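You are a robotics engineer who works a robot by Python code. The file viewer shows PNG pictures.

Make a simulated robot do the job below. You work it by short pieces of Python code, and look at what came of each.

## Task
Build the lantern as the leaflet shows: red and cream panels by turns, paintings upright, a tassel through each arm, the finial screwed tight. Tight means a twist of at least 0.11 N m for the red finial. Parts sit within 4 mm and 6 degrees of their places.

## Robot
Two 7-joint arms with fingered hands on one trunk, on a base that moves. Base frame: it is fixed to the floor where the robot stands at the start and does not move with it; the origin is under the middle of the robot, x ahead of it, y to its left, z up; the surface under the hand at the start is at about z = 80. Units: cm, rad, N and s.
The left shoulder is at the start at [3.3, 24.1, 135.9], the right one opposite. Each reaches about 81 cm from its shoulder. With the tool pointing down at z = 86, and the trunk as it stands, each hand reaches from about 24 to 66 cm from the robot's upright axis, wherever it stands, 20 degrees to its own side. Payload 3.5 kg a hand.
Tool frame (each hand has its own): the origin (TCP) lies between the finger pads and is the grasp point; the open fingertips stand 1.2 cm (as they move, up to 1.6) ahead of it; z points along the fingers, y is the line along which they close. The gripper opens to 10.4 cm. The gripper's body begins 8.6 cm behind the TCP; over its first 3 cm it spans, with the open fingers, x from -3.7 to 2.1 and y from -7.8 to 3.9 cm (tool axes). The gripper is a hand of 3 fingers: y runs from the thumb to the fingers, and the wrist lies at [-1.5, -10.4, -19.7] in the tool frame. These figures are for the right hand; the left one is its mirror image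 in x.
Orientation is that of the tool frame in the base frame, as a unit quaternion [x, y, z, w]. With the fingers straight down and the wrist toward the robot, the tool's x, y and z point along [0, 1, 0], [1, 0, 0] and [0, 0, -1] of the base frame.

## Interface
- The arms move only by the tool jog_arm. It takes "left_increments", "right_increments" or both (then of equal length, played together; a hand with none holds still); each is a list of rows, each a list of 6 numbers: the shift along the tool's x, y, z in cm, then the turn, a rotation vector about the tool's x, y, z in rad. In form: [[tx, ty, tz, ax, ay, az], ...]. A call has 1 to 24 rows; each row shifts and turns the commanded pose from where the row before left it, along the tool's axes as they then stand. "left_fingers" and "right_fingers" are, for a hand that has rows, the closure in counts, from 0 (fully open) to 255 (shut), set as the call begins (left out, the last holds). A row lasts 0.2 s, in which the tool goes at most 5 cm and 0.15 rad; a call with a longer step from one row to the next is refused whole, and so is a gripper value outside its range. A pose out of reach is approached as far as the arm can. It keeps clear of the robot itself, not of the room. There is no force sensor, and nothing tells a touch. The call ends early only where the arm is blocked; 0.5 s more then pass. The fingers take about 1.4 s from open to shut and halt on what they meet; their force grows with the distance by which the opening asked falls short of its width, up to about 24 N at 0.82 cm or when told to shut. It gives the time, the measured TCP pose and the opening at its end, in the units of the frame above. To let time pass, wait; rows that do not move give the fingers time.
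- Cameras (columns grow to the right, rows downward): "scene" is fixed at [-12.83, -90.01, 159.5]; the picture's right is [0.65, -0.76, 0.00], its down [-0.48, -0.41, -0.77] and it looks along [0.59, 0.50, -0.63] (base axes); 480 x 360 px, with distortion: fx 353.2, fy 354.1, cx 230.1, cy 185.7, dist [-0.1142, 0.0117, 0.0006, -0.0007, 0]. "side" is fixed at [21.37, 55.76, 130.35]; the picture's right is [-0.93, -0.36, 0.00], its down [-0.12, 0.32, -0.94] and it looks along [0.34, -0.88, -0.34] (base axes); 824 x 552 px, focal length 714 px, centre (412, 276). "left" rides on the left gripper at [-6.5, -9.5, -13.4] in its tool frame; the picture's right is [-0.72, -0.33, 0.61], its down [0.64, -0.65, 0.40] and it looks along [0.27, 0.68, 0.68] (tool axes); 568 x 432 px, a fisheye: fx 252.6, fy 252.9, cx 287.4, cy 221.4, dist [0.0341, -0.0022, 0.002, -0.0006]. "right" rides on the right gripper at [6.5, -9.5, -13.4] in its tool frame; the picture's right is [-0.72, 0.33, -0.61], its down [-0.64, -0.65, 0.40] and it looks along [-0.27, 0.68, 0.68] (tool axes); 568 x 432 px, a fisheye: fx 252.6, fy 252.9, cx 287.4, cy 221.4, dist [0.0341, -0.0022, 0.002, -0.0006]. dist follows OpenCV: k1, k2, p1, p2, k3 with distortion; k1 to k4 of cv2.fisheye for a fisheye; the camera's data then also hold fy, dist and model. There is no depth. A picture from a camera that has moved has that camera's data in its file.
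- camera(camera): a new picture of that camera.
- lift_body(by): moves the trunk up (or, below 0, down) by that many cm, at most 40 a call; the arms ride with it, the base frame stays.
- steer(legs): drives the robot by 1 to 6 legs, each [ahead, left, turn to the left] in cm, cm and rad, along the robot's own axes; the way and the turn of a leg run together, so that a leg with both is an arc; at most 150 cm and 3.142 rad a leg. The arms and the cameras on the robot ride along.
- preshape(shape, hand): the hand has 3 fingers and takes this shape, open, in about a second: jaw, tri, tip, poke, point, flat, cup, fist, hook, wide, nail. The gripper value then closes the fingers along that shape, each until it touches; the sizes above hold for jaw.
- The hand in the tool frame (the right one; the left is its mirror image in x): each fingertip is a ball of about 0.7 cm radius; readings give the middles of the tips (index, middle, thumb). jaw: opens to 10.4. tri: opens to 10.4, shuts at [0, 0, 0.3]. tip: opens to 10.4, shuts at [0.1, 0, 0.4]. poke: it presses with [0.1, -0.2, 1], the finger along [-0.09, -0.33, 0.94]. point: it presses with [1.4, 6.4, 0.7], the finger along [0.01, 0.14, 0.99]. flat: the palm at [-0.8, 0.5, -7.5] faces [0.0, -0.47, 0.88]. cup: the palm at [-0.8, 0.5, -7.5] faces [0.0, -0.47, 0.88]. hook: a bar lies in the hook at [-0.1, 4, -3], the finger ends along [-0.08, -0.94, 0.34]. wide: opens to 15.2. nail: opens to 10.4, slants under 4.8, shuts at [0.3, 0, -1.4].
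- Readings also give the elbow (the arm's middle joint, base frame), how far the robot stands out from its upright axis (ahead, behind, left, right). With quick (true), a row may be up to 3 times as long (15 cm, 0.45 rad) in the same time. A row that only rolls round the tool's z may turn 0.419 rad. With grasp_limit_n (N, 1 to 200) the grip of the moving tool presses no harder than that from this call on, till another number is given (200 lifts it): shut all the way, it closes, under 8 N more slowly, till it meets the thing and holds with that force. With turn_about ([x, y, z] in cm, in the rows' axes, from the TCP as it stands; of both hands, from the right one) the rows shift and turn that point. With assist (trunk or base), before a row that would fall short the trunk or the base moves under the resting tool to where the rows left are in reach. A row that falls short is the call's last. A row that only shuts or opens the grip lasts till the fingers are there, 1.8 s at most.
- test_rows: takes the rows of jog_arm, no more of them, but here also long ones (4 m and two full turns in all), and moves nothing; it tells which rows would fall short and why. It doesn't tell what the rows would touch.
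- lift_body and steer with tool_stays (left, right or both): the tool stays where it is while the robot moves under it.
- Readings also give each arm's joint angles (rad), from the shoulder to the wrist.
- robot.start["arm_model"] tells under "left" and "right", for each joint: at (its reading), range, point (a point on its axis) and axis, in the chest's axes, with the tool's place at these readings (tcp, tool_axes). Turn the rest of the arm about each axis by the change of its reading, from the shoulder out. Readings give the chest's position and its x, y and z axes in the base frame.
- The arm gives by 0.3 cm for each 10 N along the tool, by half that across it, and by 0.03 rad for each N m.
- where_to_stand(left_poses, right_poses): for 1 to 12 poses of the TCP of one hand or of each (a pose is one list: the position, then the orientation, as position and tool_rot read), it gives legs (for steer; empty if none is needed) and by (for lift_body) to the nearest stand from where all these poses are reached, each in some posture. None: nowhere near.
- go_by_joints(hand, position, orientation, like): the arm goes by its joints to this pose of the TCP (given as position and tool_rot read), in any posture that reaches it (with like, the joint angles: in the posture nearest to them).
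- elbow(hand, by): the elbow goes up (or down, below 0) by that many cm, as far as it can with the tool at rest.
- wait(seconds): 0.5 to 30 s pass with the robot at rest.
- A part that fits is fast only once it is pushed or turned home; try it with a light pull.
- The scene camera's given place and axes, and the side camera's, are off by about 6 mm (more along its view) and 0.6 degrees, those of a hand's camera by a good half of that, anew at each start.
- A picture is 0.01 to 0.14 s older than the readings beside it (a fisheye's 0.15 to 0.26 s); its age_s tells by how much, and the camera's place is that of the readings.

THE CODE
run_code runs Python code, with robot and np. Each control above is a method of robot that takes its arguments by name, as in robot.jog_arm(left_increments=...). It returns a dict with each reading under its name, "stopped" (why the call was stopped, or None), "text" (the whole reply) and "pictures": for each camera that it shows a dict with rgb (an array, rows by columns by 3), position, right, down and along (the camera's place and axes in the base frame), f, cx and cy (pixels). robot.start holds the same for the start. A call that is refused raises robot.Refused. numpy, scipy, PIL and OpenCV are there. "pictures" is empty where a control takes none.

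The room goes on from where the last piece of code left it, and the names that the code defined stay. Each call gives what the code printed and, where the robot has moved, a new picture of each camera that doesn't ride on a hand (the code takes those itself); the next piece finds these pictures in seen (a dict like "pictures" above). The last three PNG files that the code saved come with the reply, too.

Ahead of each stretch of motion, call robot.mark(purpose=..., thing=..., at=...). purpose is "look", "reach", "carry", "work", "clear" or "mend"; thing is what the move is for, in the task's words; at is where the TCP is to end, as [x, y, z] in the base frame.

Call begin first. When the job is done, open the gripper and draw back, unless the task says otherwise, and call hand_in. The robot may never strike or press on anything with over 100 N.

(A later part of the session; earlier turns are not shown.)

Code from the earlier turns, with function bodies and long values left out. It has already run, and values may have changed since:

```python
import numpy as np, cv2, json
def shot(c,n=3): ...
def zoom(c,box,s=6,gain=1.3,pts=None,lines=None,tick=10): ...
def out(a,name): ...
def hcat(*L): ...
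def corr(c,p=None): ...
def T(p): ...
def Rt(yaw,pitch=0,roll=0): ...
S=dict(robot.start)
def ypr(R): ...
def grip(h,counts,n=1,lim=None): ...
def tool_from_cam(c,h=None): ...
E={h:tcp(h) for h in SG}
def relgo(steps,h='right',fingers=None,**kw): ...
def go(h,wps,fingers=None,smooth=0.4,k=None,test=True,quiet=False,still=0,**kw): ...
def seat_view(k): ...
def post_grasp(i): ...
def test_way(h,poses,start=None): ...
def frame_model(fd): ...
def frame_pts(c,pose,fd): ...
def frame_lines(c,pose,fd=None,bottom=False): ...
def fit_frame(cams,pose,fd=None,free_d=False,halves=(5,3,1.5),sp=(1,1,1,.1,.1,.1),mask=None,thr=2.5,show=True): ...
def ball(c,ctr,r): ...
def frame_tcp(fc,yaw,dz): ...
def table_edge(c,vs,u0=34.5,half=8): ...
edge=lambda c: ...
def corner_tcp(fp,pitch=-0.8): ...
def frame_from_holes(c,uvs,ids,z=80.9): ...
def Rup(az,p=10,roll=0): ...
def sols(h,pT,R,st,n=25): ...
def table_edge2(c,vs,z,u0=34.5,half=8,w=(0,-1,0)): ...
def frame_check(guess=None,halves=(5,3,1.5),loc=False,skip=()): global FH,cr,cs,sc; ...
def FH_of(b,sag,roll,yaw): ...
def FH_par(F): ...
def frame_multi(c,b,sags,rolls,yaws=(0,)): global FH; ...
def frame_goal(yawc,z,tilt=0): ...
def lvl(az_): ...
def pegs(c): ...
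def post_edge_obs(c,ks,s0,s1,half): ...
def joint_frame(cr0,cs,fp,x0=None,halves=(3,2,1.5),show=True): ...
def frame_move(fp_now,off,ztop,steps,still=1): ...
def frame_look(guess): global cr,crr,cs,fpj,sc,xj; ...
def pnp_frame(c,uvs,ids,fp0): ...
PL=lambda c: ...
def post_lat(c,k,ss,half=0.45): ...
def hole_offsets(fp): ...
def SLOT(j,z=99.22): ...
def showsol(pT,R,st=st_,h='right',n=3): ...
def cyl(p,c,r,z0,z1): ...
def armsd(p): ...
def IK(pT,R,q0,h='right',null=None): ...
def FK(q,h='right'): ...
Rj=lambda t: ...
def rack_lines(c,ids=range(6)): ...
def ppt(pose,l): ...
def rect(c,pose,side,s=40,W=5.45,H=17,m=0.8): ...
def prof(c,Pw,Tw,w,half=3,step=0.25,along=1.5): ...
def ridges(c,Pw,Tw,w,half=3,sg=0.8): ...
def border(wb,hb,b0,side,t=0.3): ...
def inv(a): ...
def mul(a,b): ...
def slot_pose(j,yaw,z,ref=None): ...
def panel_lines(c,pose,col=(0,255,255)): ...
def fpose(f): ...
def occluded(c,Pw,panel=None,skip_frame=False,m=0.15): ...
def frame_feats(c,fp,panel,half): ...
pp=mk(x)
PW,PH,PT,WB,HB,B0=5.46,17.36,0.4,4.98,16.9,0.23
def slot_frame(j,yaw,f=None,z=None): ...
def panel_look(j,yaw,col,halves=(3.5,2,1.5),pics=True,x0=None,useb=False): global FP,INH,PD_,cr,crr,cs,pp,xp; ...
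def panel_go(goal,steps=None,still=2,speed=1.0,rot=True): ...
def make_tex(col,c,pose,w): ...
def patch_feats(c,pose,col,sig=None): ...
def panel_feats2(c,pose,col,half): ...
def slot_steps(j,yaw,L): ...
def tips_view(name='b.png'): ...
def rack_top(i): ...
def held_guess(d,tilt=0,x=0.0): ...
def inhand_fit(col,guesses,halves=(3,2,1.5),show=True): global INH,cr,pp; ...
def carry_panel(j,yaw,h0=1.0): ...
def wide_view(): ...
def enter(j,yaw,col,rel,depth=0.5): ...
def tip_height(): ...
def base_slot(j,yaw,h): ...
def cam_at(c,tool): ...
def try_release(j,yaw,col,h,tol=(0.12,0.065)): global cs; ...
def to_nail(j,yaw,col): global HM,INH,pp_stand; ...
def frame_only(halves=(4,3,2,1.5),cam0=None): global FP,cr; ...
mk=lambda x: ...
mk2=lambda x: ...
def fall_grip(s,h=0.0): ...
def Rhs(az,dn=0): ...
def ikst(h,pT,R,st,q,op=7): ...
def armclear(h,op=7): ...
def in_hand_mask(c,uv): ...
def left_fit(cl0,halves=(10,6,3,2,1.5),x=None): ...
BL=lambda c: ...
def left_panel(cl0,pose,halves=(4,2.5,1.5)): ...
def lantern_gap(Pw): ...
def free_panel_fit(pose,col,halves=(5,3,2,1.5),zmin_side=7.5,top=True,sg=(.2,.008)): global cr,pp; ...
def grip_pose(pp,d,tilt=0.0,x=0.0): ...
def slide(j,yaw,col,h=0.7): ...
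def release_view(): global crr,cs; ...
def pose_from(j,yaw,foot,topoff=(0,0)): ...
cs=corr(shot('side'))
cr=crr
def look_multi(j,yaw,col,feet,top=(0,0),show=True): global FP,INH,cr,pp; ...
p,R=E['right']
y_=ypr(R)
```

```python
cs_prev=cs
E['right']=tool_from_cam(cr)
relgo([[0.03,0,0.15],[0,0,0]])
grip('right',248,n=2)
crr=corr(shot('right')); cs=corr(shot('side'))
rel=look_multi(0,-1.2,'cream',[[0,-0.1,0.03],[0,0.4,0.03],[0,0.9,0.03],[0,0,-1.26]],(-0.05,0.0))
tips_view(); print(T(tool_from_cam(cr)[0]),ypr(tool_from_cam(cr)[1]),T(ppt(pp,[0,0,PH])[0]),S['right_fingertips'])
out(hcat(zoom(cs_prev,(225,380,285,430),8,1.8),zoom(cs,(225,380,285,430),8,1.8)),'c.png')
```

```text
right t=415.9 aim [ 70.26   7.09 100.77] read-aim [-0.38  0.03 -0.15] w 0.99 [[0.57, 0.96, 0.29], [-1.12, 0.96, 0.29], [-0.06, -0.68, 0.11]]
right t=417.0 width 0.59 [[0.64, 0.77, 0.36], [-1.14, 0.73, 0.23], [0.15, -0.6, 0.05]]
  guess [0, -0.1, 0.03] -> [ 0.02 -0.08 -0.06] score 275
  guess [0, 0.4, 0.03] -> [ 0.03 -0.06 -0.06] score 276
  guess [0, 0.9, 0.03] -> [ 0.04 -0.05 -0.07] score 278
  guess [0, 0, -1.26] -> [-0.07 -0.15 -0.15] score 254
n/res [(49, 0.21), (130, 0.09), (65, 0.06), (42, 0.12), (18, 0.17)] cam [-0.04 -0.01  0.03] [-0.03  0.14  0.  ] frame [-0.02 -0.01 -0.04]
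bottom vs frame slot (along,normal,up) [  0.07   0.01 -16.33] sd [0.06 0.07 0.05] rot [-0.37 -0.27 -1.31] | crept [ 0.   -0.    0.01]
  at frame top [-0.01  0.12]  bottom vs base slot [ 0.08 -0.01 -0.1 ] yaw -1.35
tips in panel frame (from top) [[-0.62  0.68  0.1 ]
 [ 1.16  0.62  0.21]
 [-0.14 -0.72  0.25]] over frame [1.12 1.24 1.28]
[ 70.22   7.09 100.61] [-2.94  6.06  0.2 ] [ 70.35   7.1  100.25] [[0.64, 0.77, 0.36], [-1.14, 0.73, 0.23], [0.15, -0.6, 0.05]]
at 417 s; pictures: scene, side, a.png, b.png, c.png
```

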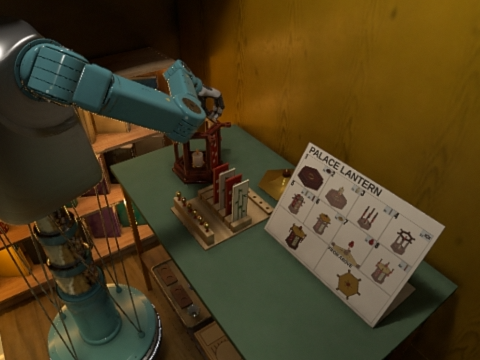

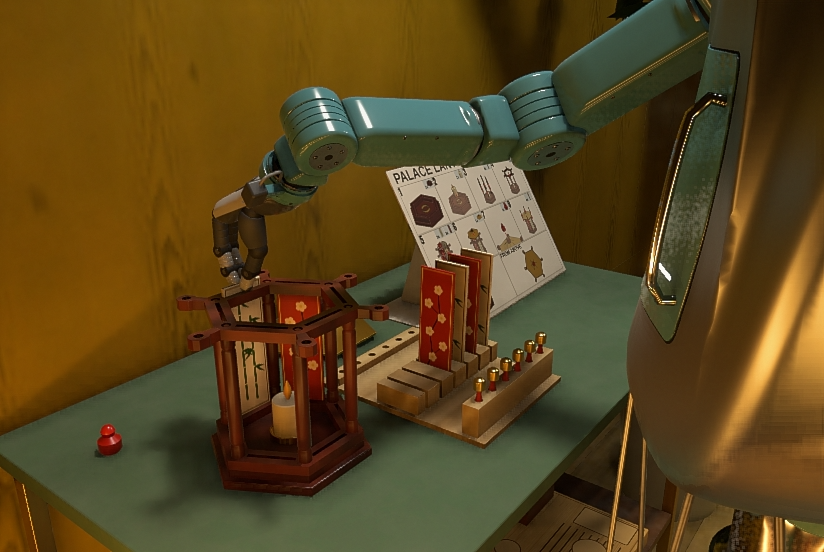

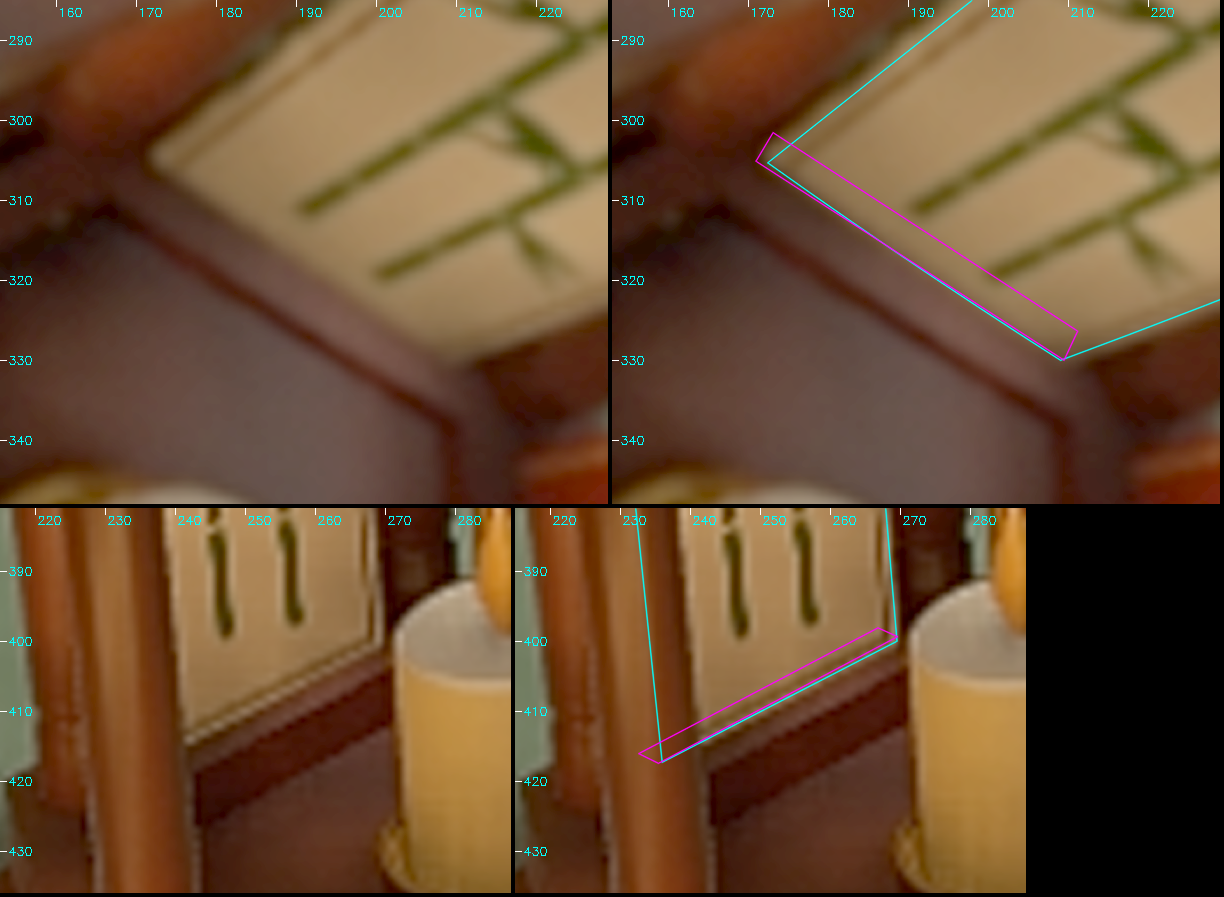

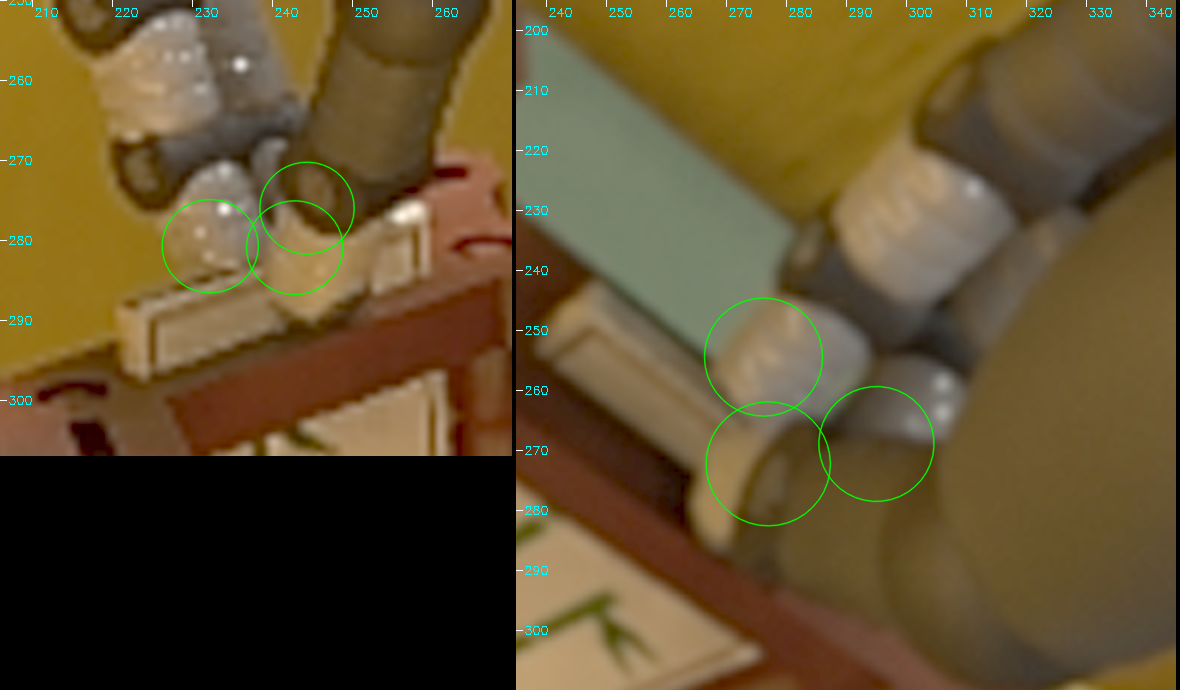

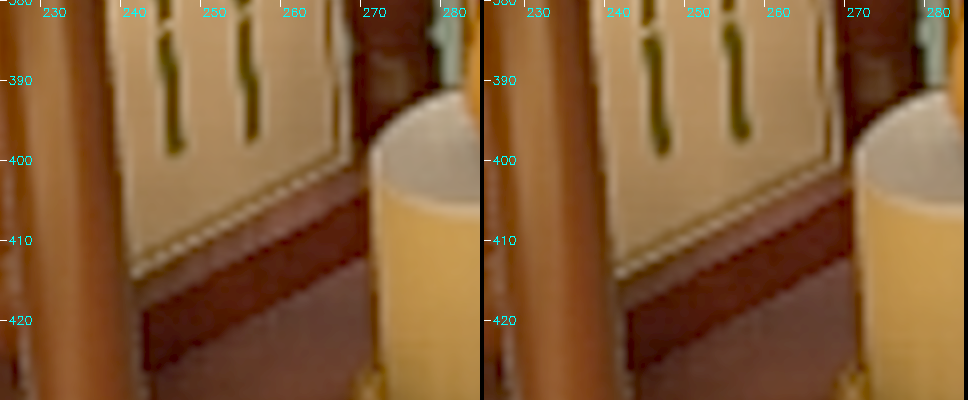

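```python
tv=tool_from_cam(cr); E['right']=tv; y_=ypr(tv[1]); cs_prev=cs
go('right',[(T(tv[0])+[-0.05,0,0.3],Rt(y_[0]+1.0,y_[1],y_[2]),0.2)],smooth=0.2,still=2,k=0)
crr=corr(shot('right')); cs=corr(shot('side'))
rel=look_multi(0,-1.2,'cream',[[0,-0.15,0.25],[0,0.4,0.25],[0,0.9,0.25],[0,-0.7,0.25]],(-0.05,0.0))
tips_view(); print(T(tool_from_cam(cr)[0]),ypr(tool_from_cam(cr)[1]),T(ppt(pp,[0,0,PH])[0]),S['right_fingertips'])
out(hcat(zoom(cs_prev,(225,380,285,430),8,1.8),zoom(cs,(225,380,285,430),8,1.8)),'c.png')
```

```text
right t=418.1 aim [ 70.17   7.09 100.91] read-aim [-0.23  0.12  0.05] [ 0.47  0.57 -0.07] w 0.6 q [ 0.94  0.34 -1.06  1.39  0.21 -1.41  1.26] elb [ 45.53 -19.25 118.75]
  guess [0, -0.15, 0.25] -> [-0.19 -0.22  0.19] score 269
  guess [0, 0.4, 0.25] -> [-0.2  -0.24  0.2 ] score 271
  guess [0, 0.9, 0.25] -> [-0.19 -0.22  0.19] score 259
  guess [0, -0.7, 0.25] -> [-0.24 -0.3   0.21] score 246
n/res [(49, 0.16), (129, 0.11), (64, 0.06), (41, 0.12), (20, 0.1)] cam [ 0.04 -0.02  0.02] [-0.05 -0.13  0.02] frame [0.01 0.02 0.18]
bottom vs frame slot (along,normal,up) [ -0.18  -0.27 -16.02] sd [0.05 0.07 0.04] rot [-0.99  0.23 -0.66] | crept [ 0.   -0.   -0.02]
  at frame top [-0.11  0.01]  bottom vs base slot [-0.22 -0.26  0.21] yaw -0.48
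tips in panel frame (from top) [[-0.58  0.75  0.05]
 [ 1.1   0.97  0.05]
 [-0.09 -0.64  0.19]] over frame [1.37 1.36 1.54]
[ 70.23   7.19 100.86] [-1.81  5.53  0.64] [ 70.28   7.25 100.55] [[0.64, 0.77, 0.36], [-1.04, 0.99, 0.37], [0.15, -0.6, 0.05]]
at 418 s; pictures: scene, side, a.png, b.png, c.png
```

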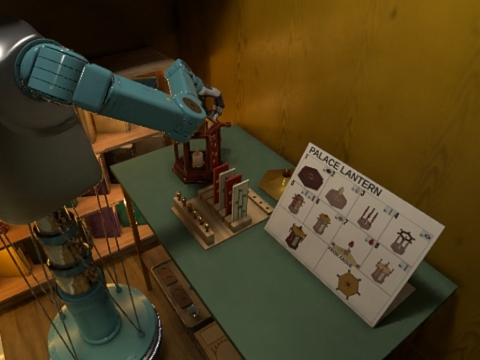

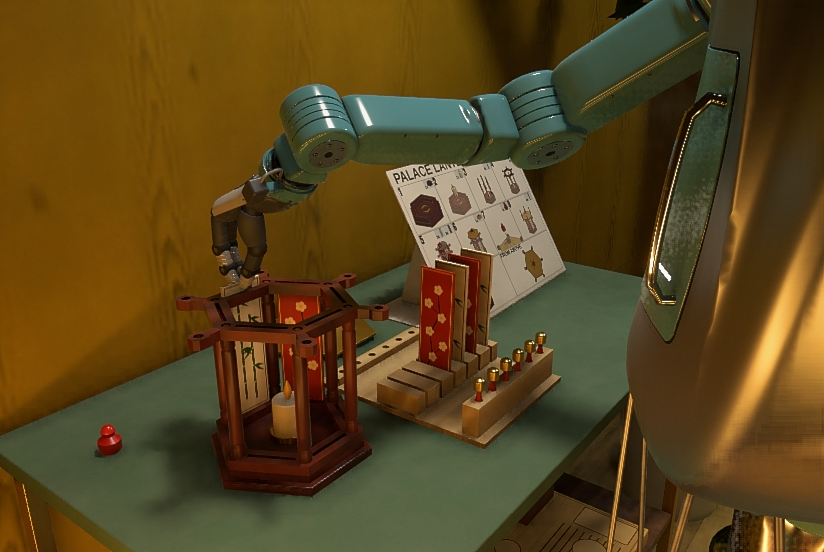

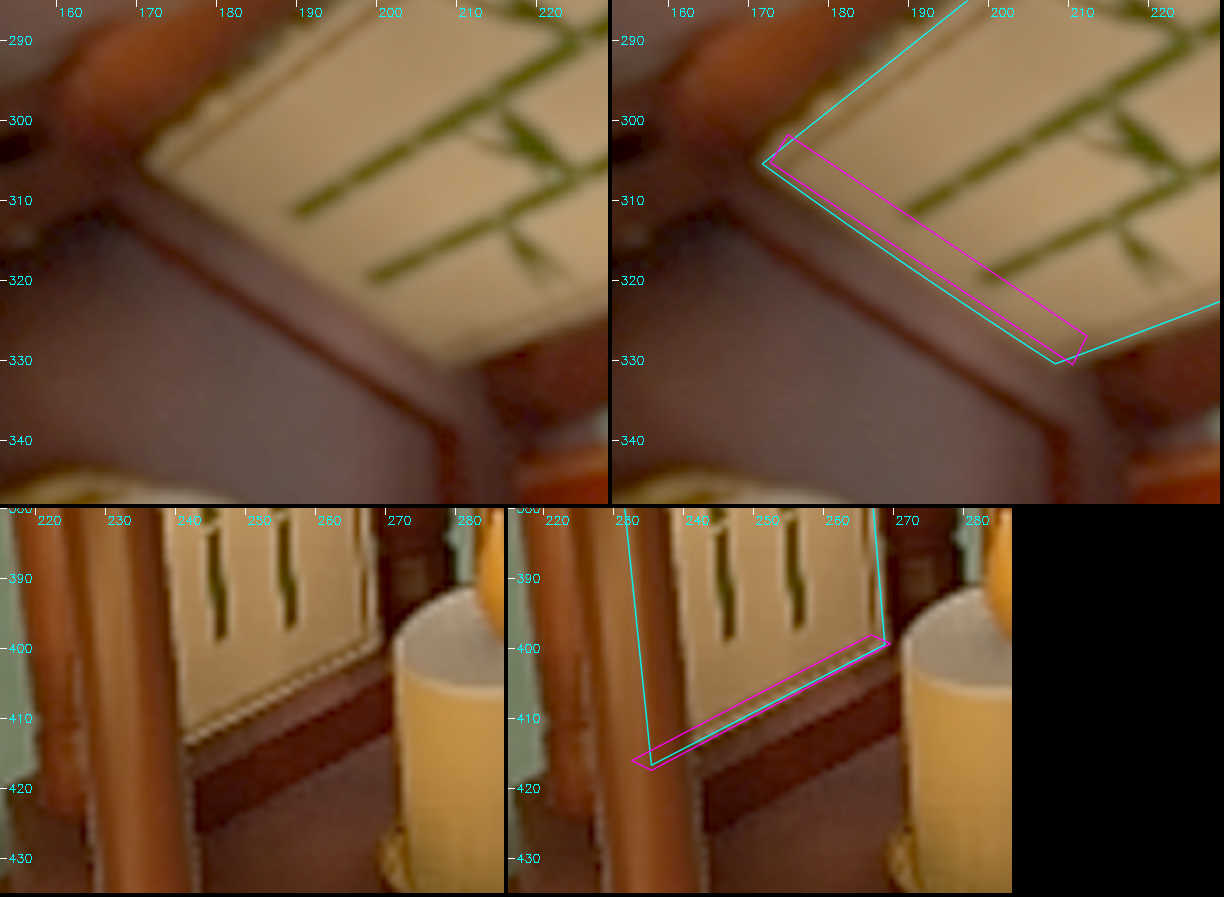

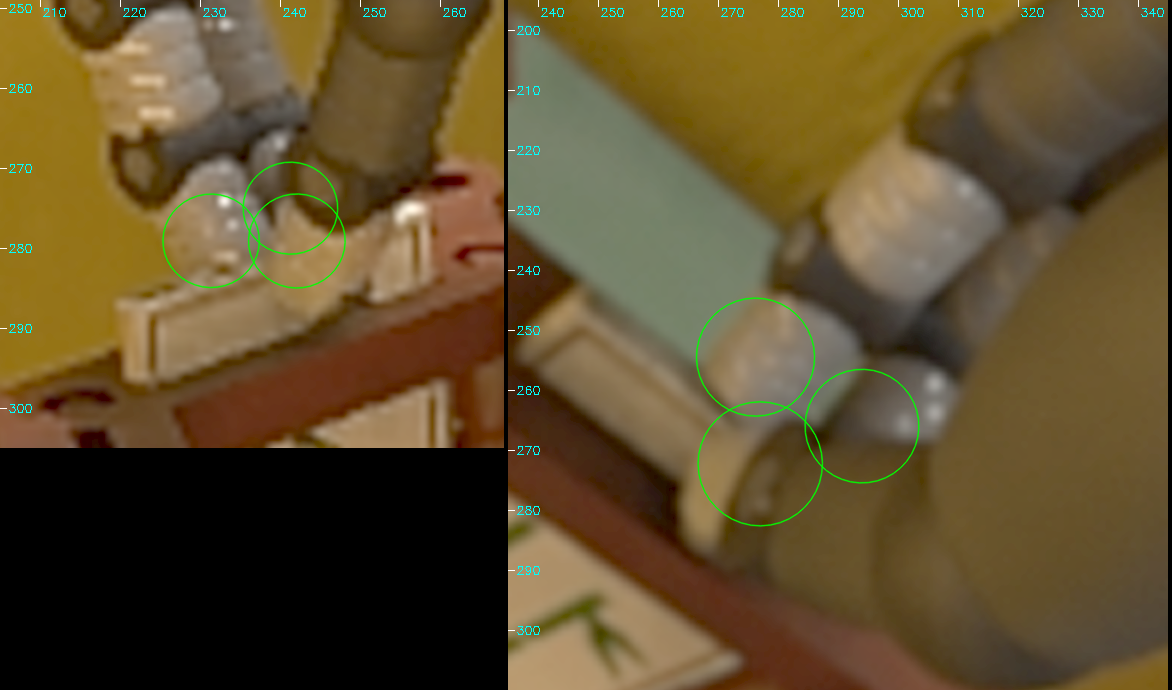

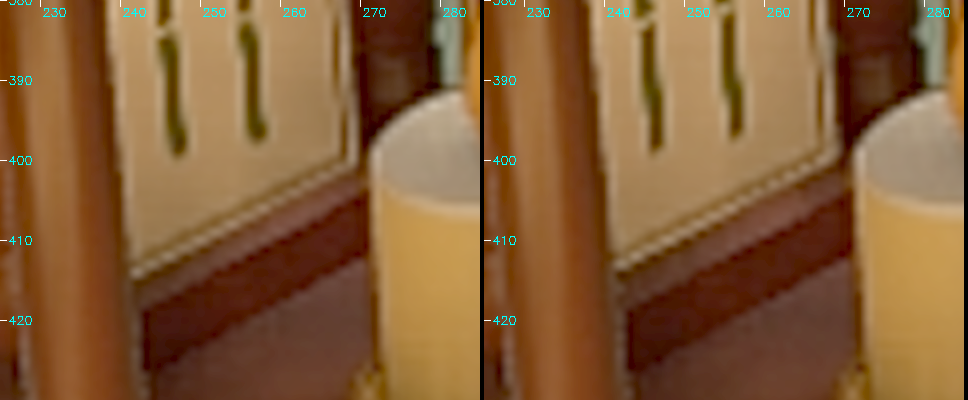

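```python
panel_go(base_slot(0,-1.2,0.12),still=2)
rel=look_multi(0,-1.2,'cream',[[0,0,0.12],[0,0.3,0.12],[0,-0.3,0.12]],(0,0.0))
print(T(tool_from_cam(cr)[0]),ypr(tool_from_cam(cr)[1]),T(ppt(pp,[0,0,PH])[0]),S['right_fingertips'])
```

```text
right t=419.4 aim [ 70.19   7.04 100.78] read-aim [-0.25  0.02  0.21] [-0.26  0.41 -0.12] w 0.51 q [ 0.93  0.34 -1.06  1.4   0.2  -1.41  1.26] elb [ 45.45 -19.59 118.38]
  guess [0, 0, 0.12] -> [0.07 0.25 0.1 ] score 285
  guess [0, 0.3, 0.12] -> [0.06 0.25 0.1 ] score 287
  guess [0, -0.3, 0.12] -> [0.06 0.25 0.1 ] score 284
n/res [(52, 0.12), (131, 0.09), (62, 0.05), (40, 0.06), (26, 0.1)] cam [-0.  0. -0.] [ 0.01  0.01 -0.  ] frame [ 0.01 -0.03 -0.01]
bottom vs frame slot (along,normal,up) [  0.03   0.24 -16.13] sd [0.04 0.05 0.03] rot [ 0.9  -0.21 -0.1 ] | crept [ 0. -0.  0.]
  at frame top [-0.03 -0.01]  bottom vs base slot [0.06 0.25 0.1 ] yaw -0.11
[ 70.17   7.06 100.84] [-1.29  6.45  0.12] [ 70.22   7.11 100.44] [[0.64, 0.77, 0.36], [-1.04, 0.99, 0.37], [-0.09, -0.69, 0.21]]
at 419 s; pictures: scene, side, a.png
```

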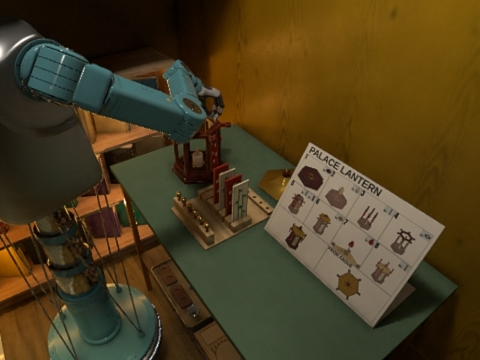

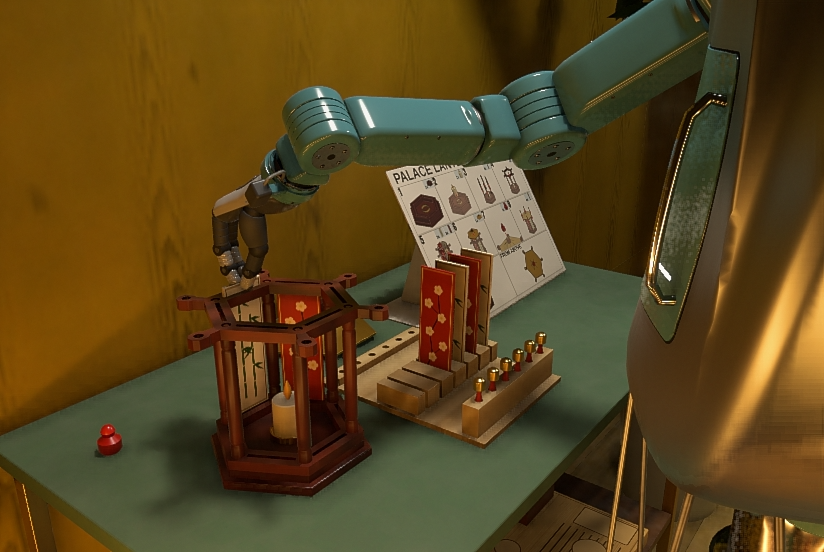

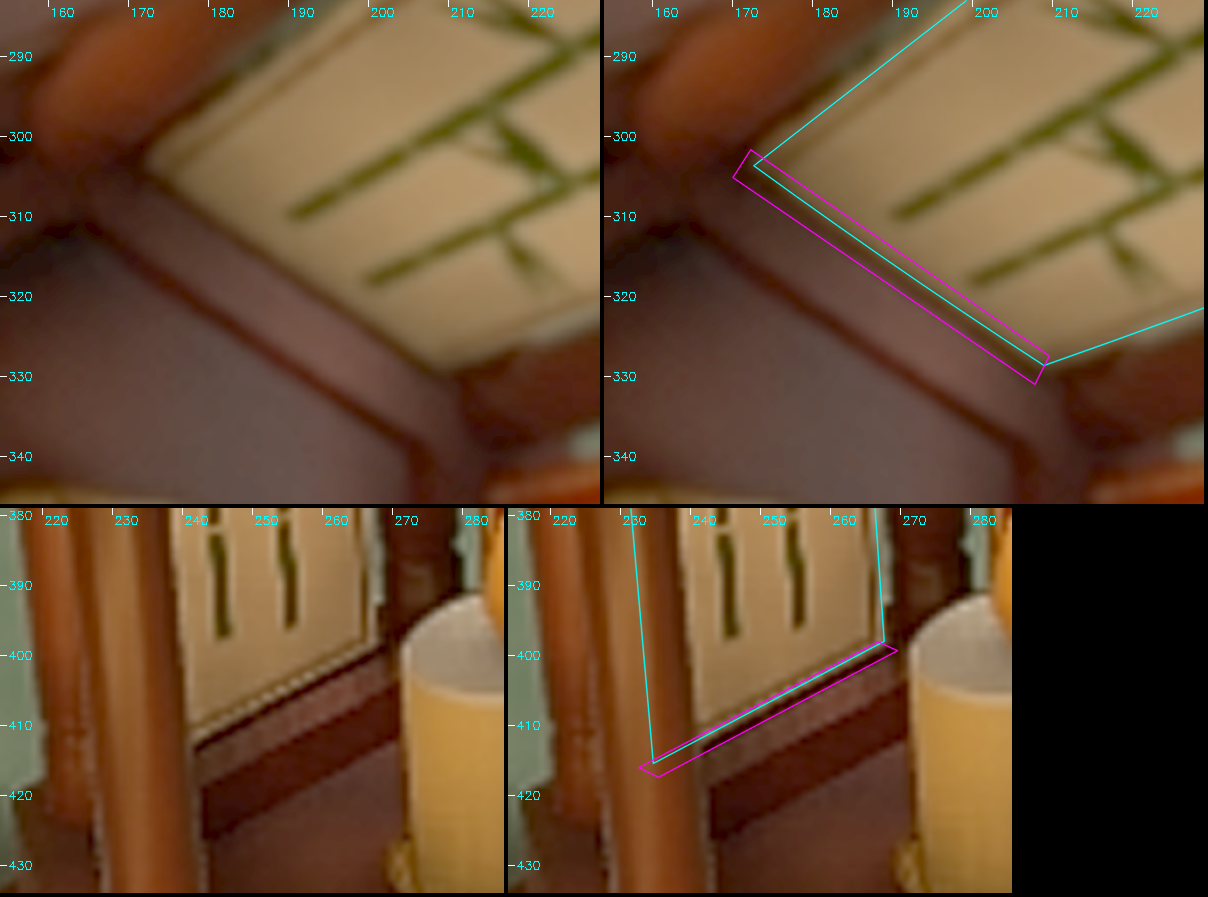

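```python
E['right']=tool_from_cam(cr)
relgo(slot_steps(0,-1.2,[[-0.04,-0.22,0.0],[0,0,0]]))
rel=look_multi(0,-1.2,'cream',[[0,0,0.1],[0,0.3,0.1],[0,-0.3,0.1]],(0,-0.2))
print(T(tool_from_cam(cr)[0]),ypr(tool_from_cam(cr)[1]),T(ppt(pp,[0,0,PH])[0]),S['right_fingertips'])
```

```text
right t=420.3 aim [ 69.95   7.11 100.84] read-aim [-0.18 -0.05  0.14] w 0.4 [[0.64, 0.77, 0.36], [-1.04, 0.99, 0.37], [-0.09, -0.69, 0.21]]
  guess [0, 0, 0.1] -> [0.37 0.81 0.1 ] score 280
  guess [0, 0.3, 0.1] -> [0.36 0.8  0.1 ] score 285
  guess [0, -0.3, 0.1] -> [ 0.54  1.12 -0.86] score 257
n/res [(56, 0.18), (130, 0.1), (63, 0.05), (36, 0.11), (36, 0.16)] cam [-0.01 -0.    0.  ] [-0.    0.02 -0.  ] frame [-0.11 -0.02 -0.21]
bottom vs frame slot (along,normal,up) [  0.32   0.93 -16.14] sd [0.04 0.05 0.03] rot [ 3.62 -1.31  0.12] | crept [-0.  0.  0.]
  at frame top [-0.05 -0.09]  bottom vs base slot [0.37 0.81 0.1 ] yaw -0.09
[ 70.     7.05 100.79] [-1.36  6.04  0.35] [ 69.96   7.14 100.4 ] [[0.64, 0.77, 0.36], [-1.04, 0.99, 0.37], [-0.09, -0.69, 0.21]]
at 420 s; pictures: scene, side, a.png
```

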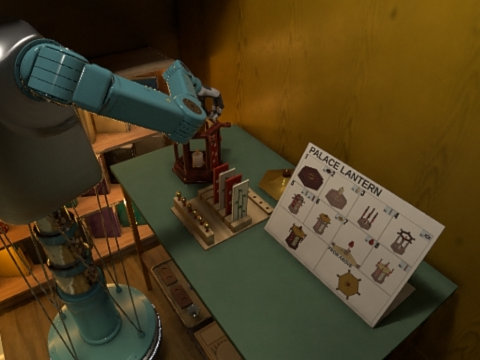

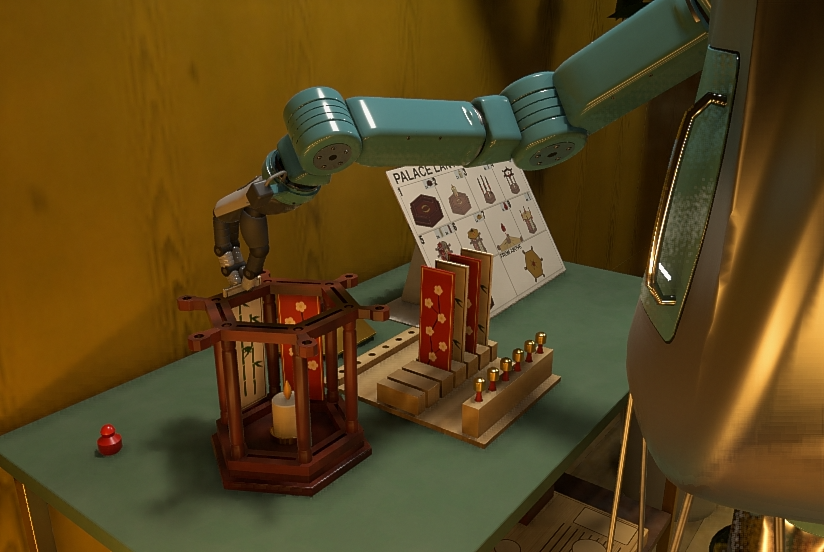

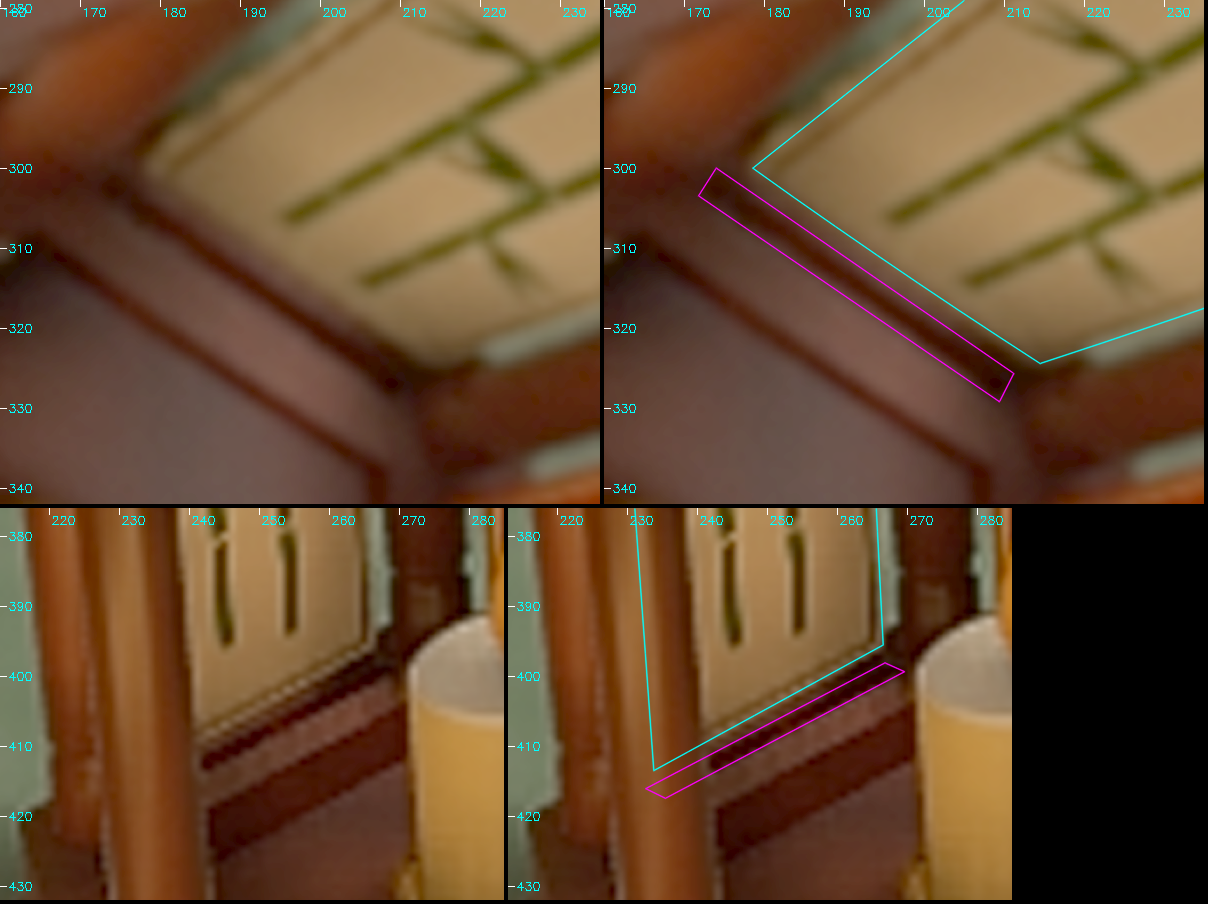

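```python
tv=tool_from_cam(cr); E['right']=tv
go('right',[([70.22,7.1,100.8],Rt(-1.7,4.2,0.5),0.15,0.02)],smooth=0.2,still=1,k=0)
rel=look_multi(0,-1.2,'cream',[[0,0,0.05],[0.2,0.4,0.05],[0.3,0.8,0.1],[0,-0.4,0.05]],(0,0.0))
print(T(tool_from_cam(cr)[0]),ypr(tool_from_cam(cr)[1]),T(ppt(pp,[0,0,PH])[0]),S['right_fingertips'])
```

```text
right t=421.6 aim [ 70.22   7.1  100.8 ] read-aim [-0.19 -0.01  0.13] [-0.01 -0.48  0.3 ] w 0.52 q [ 0.94  0.34 -1.05  1.39  0.22 -1.41  1.24] elb [ 45.32 -19.38 118.72]
  guess [0, 0, 0.05] -> [0.25 0.25 0.06] score 249
  guess [0.2, 0.4, 0.05] -> [0.27 0.36 0.05] score 247
  guess [0.3, 0.8, 0.1] -> [0.28 0.37 0.05] score 236
  guess [0, -0.4, 0.05] -> [ 0.37  0.49 -0.45] score 243
n/res [(56, 0.18), (131, 0.1), (64, 0.11), (41, 0.37), (26, 0.28)] cam [-0.02  0.03 -0.02] [ 0.16  0.02 -0.07] frame [-0.   -0.02  0.05]
bottom vs frame slot (along,normal,up) [  0.26   0.39 -16.19] sd [0.04 0.06 0.04] rot [ 1.68 -1.33 -0.51] | crept [-0.04  0.1   0.03]
  at frame top [-0.11 -0.08]  bottom vs base slot [0.27 0.39 0.04] yaw -0.46
[ 70.21   7.15 100.87] [-0.97  5.19  0.39] [ 70.12   7.23 100.38] [[0.62, 0.86, 0.44], [-1.07, 0.75, 0.39], [-0.01, -0.87, 0.19]]
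at 422 s; pictures: scene, side, a.png
```

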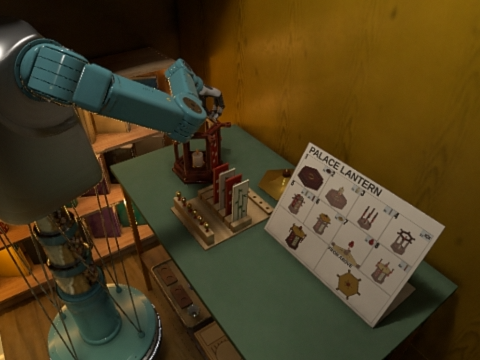

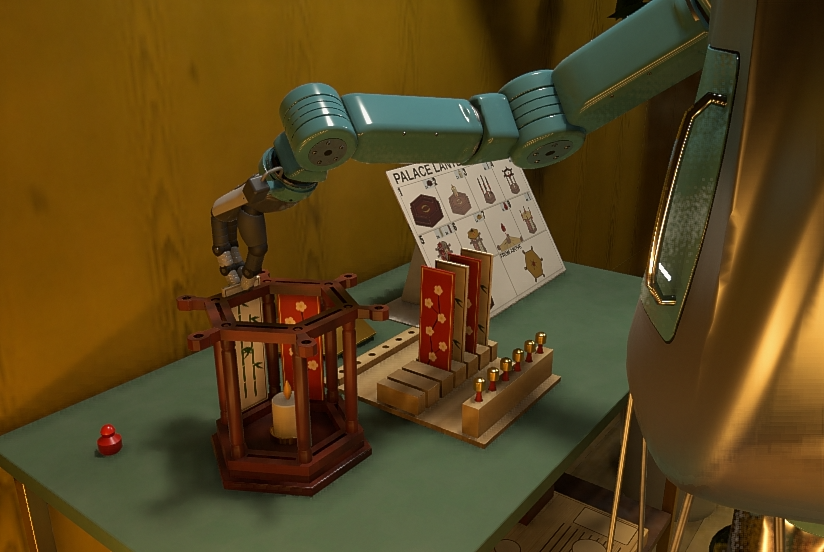

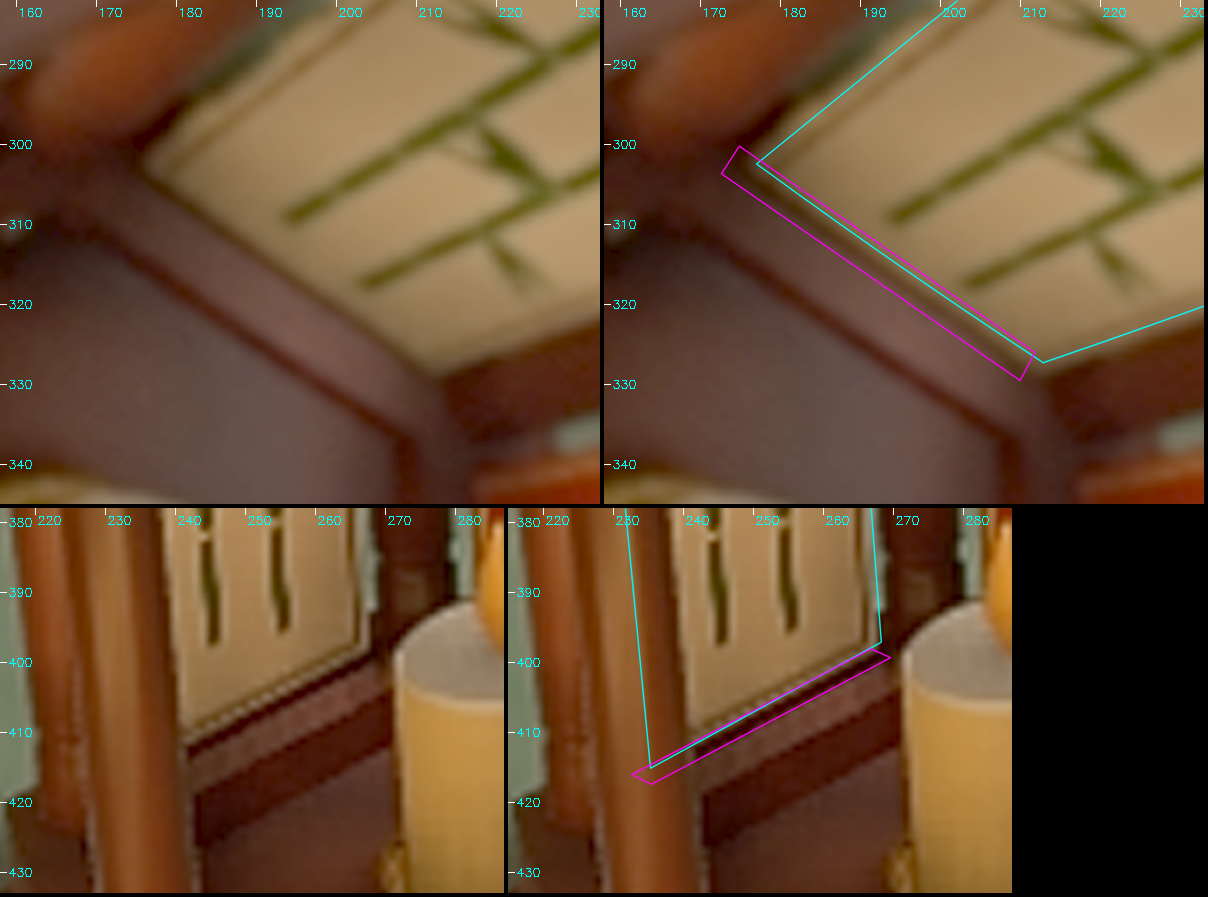

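```python
def shift_between(a,b,box):
    x0,y0,x1,y1=box; A=cv2.cvtColor(a['rgb'],cv2.COLOR_RGB2GRAY).astype(np.float32); Bm=cv2.cvtColor(b['rgb'],cv2.COLOR_RGB2GRAY).astype(np.float32)
    W=np.eye(2,3,dtype=np.float32)
    try: cc,W=cv2.findTransformECC(A[y0:y1,x0:x1],Bm[y0:y1,x0:x1],W,cv2.MOTION_TRANSLATION,(3,100,1e-5),None,3)
    except Exception as e: return None
    return np.round(W[:,2],2),round(cc,3)
for k_ in range(2):
    c2=corr(shot('side'))
    for nm,bx in dict(finial=(85,415,135,465),basefront=(260,460,370,500),candle=(268,390,300,448),rack=(400,250,500,420),leaflet=(400,175,520,240),frame=(300,270,400,330)).items():
        print(nm,shift_between(cs_prev,cs,bx),shift_between(cs_prev,c2,bx))
cs=c2; crr=corr(shot('right'))
out(hcat(zoom(cs_prev,(200,380,390,505),3,1.6),zoom(cs,(200,380,390,505),3,1.6)),'c.png')
```

```text
finial (array([ 0., -0.], dtype=float32), 1.0) (array([-0.,  0.], dtype=float32), 1.0)
basefront (array([ 0.  , -0.01], dtype=float32), 1.0) (array([-0.01,  0.  ], dtype=float32), 1.0)
candle (array([0.01, 0.17], dtype=float32), 0.99) (array([0.01, 0.17], dtype=float32), 0.99)
rack (array([-0.01, -0.02], dtype=float32), 0.999) (array([-0.01, -0.02], dtype=float32), 0.999)
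leaflet (array([0., 0.], dtype=float32), 1.0) (array([0., 0.], dtype=float32), 1.0)
frame (array([ 0.01, -0.01], dtype=float32), 0.997) (array([ 0.  , -0.01], dtype=float32), 0.997)
finial (array([ 0., -0.], dtype=float32), 1.0) (array([-0.02, -0.  ], dtype=float32), 1.0)
basefront (array([ 0.  , -0.01], dtype=float32), 1.0) (array([-0., -0.], dtype=float32), 1.0)
candle (array([0.01, 0.17], dtype=float32), 0.99) (array([-0.01,  0.18], dtype=float32), 0.99)
rack (array([-0.01, -0.02], dtype=float32), 0.999) (array([-0.02, -0.02], dtype=float32), 0.999)
leaflet (array([0., 0.], dtype=float32), 1.0) (array([0., 0.], dtype=float32), 1.0)
frame (array([ 0.01, -0.01], dtype=float32), 0.997) (array([ 0.  , -0.01], dtype=float32), 0.997)
at 422 s; pictures: c.png
```

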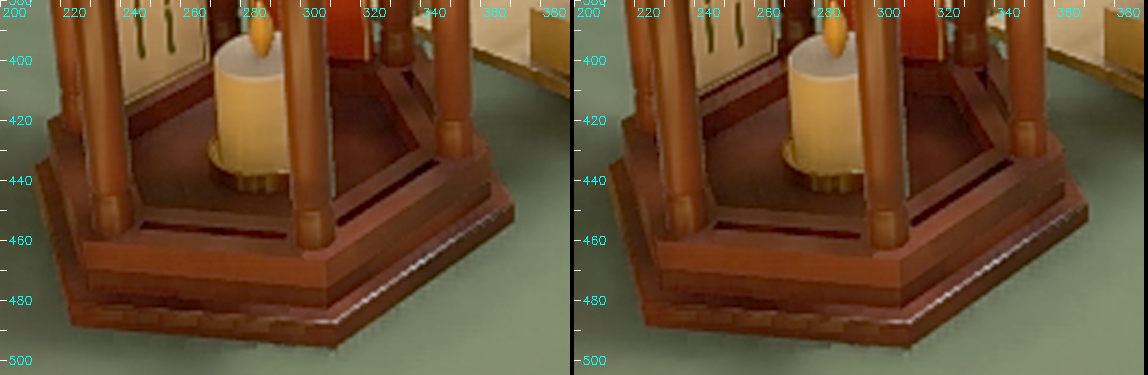

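```python
E['right']=tool_from_cam(cr)
rel=look_multi(0,-1.2,'cream',[[0.2,0.3,0.05],[0.1,0.2,0.1]],(0,0.0)); tips_view()
print(T(tool_from_cam(cr)[0]),ypr(tool_from_cam(cr)[1]),T(ppt(pp,[0,0,PH])[0]),S['right_fingertips'])
```

```text
guess [0.2, 0.3, 0.05] -> [0.28 0.39 0.04] score 242
  guess [0.1, 0.2, 0.1] -> [0.28 0.39 0.04] score 244
n/res [(56, 0.2), (131, 0.1), (66, 0.11), (41, 0.38), (26, 0.32)] cam [ 0.01 -0.    0.02] [-0.02 -0.04 -0.02] frame [-0.   -0.02  0.06]
bottom vs frame slot (along,normal,up) [  0.27   0.4  -16.19] sd [0.05 0.06 0.04] rot [ 1.68 -1.34 -0.54] | crept [-0.    0.   -0.01]
  at frame top [-0.11 -0.08]  bottom vs base slot [0.28 0.39 0.04] yaw -0.48
tips in panel frame (from top) [[-0.55  0.98  0.13]
 [ 1.15  0.89  0.12]
 [ 0.11 -0.75  0.25]] over frame [1.3  1.33 1.39]
[ 70.21   7.15 100.88] [-0.94  5.21  0.38] [ 70.13   7.23 100.37] [[0.62, 0.86, 0.44], [-1.07, 0.75, 0.39], [-0.01, -0.87, 0.19]]
at 422 s; pictures: a.png, b.png
```

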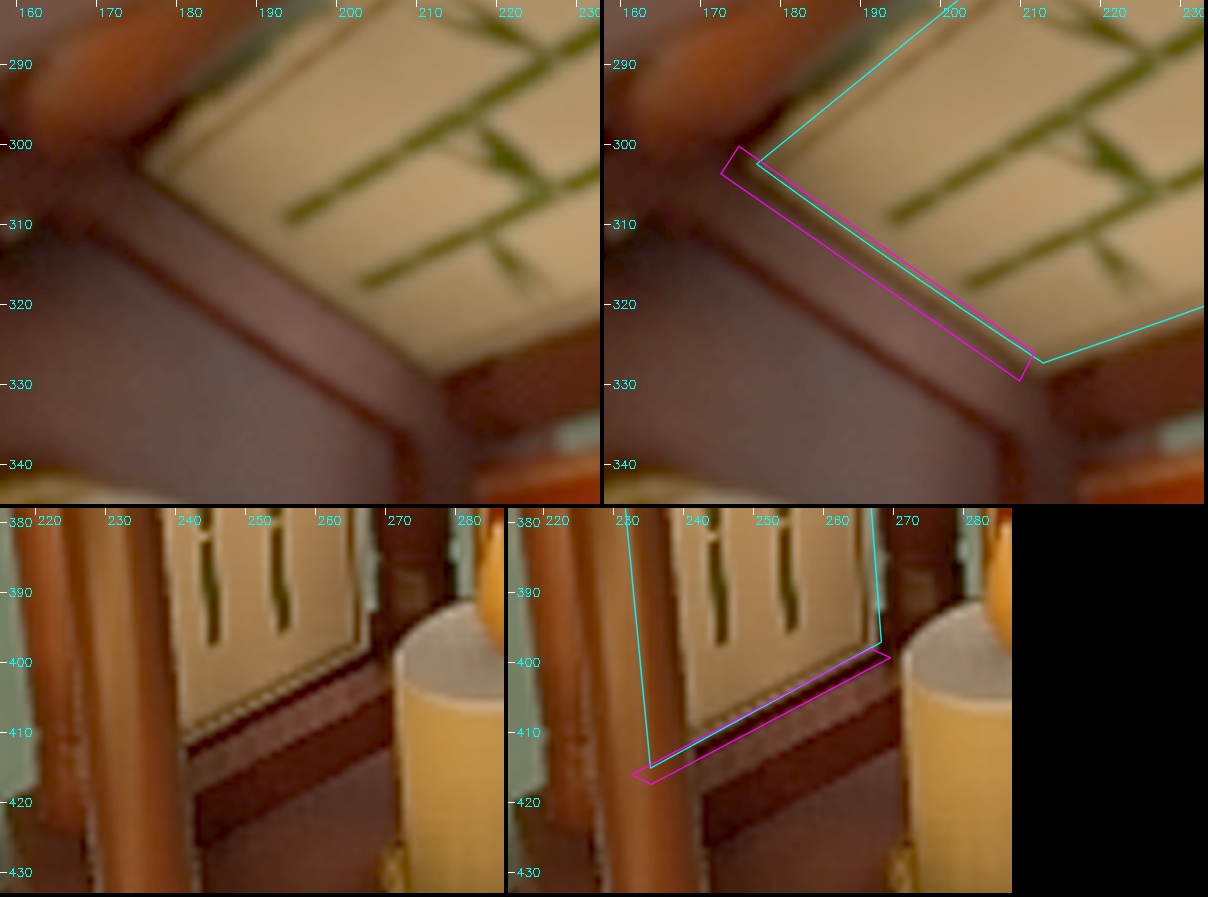

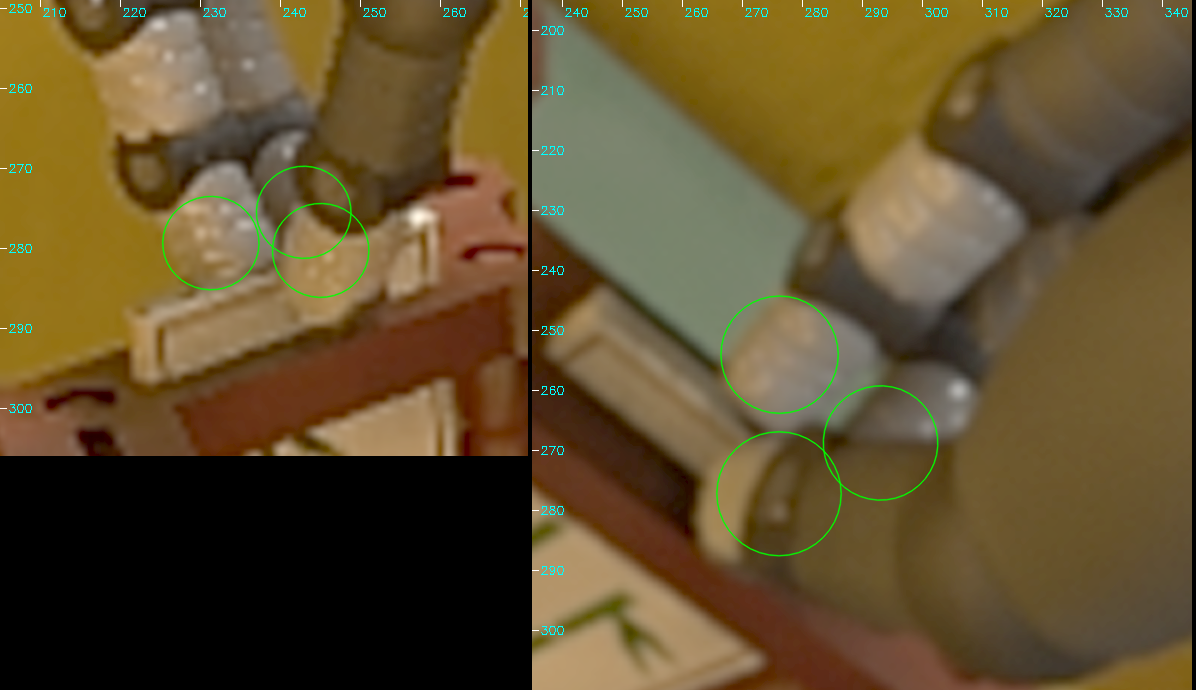

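```python
pp0=pp; E['right']=tool_from_cam(cr)
go('right',[([70.16,7.14,100.66],Rt(-1.8,4.3,0.6),0.3,0.02)],fingers=236,smooth=0.2,still=2,k=0)
rel=look_multi(0,-1.2,'cream',[[0.2,0.3,0.05],[0.1,0.6,0.05]],(0,-0.05))
print(T(tool_from_cam(cr)[0]),ypr(tool_from_cam(cr)[1]),T(ppt(pp,[0,0,PH])[0]),S['right_fingertips'])
```

```text
right t=422.7 aim [ 70.16   7.14 100.66] read-aim [-0.26 -0.06  0.11] [ 0.04  0.87 -0.66] w 0.69 q [ 0.94  0.33 -1.04  1.37  0.24 -1.41  1.24] elb [ 45.54 -19.28 118.72]
  guess [0.2, 0.3, 0.05] -> [0.02 0.5  0.02] score 272
  guess [0.1, 0.6, 0.05] -> [0.01 0.49 0.03] score 272
n/res [(51, 0.16), (129, 0.11), (60, 0.07), (38, 0.1), (31, 0.18)] cam [ 0.   -0.01  0.01] [-0.03 -0.02 -0.  ] frame [-0.04 -0.03 -0.08]
bottom vs frame slot (along,normal,up) [ -0.03   0.53 -16.21] sd [0.04 0.05 0.03] rot [2.2  0.11 0.3 ] | crept [ 0.   -0.   -0.01]
  at frame top [ 0.  -0.1]  bottom vs base slot [0.01 0.49 0.03] yaw 0.22
[ 70.14   7.1  100.61] [-2.27  3.62  0.75] [ 70.06   7.06 100.36] [[0.65, 1.04, 0.4], [-1.16, 1.08, 0.4], [-0.02, -1.02, 0.22]]
at 423 s; pictures: scene, side, a.png
```

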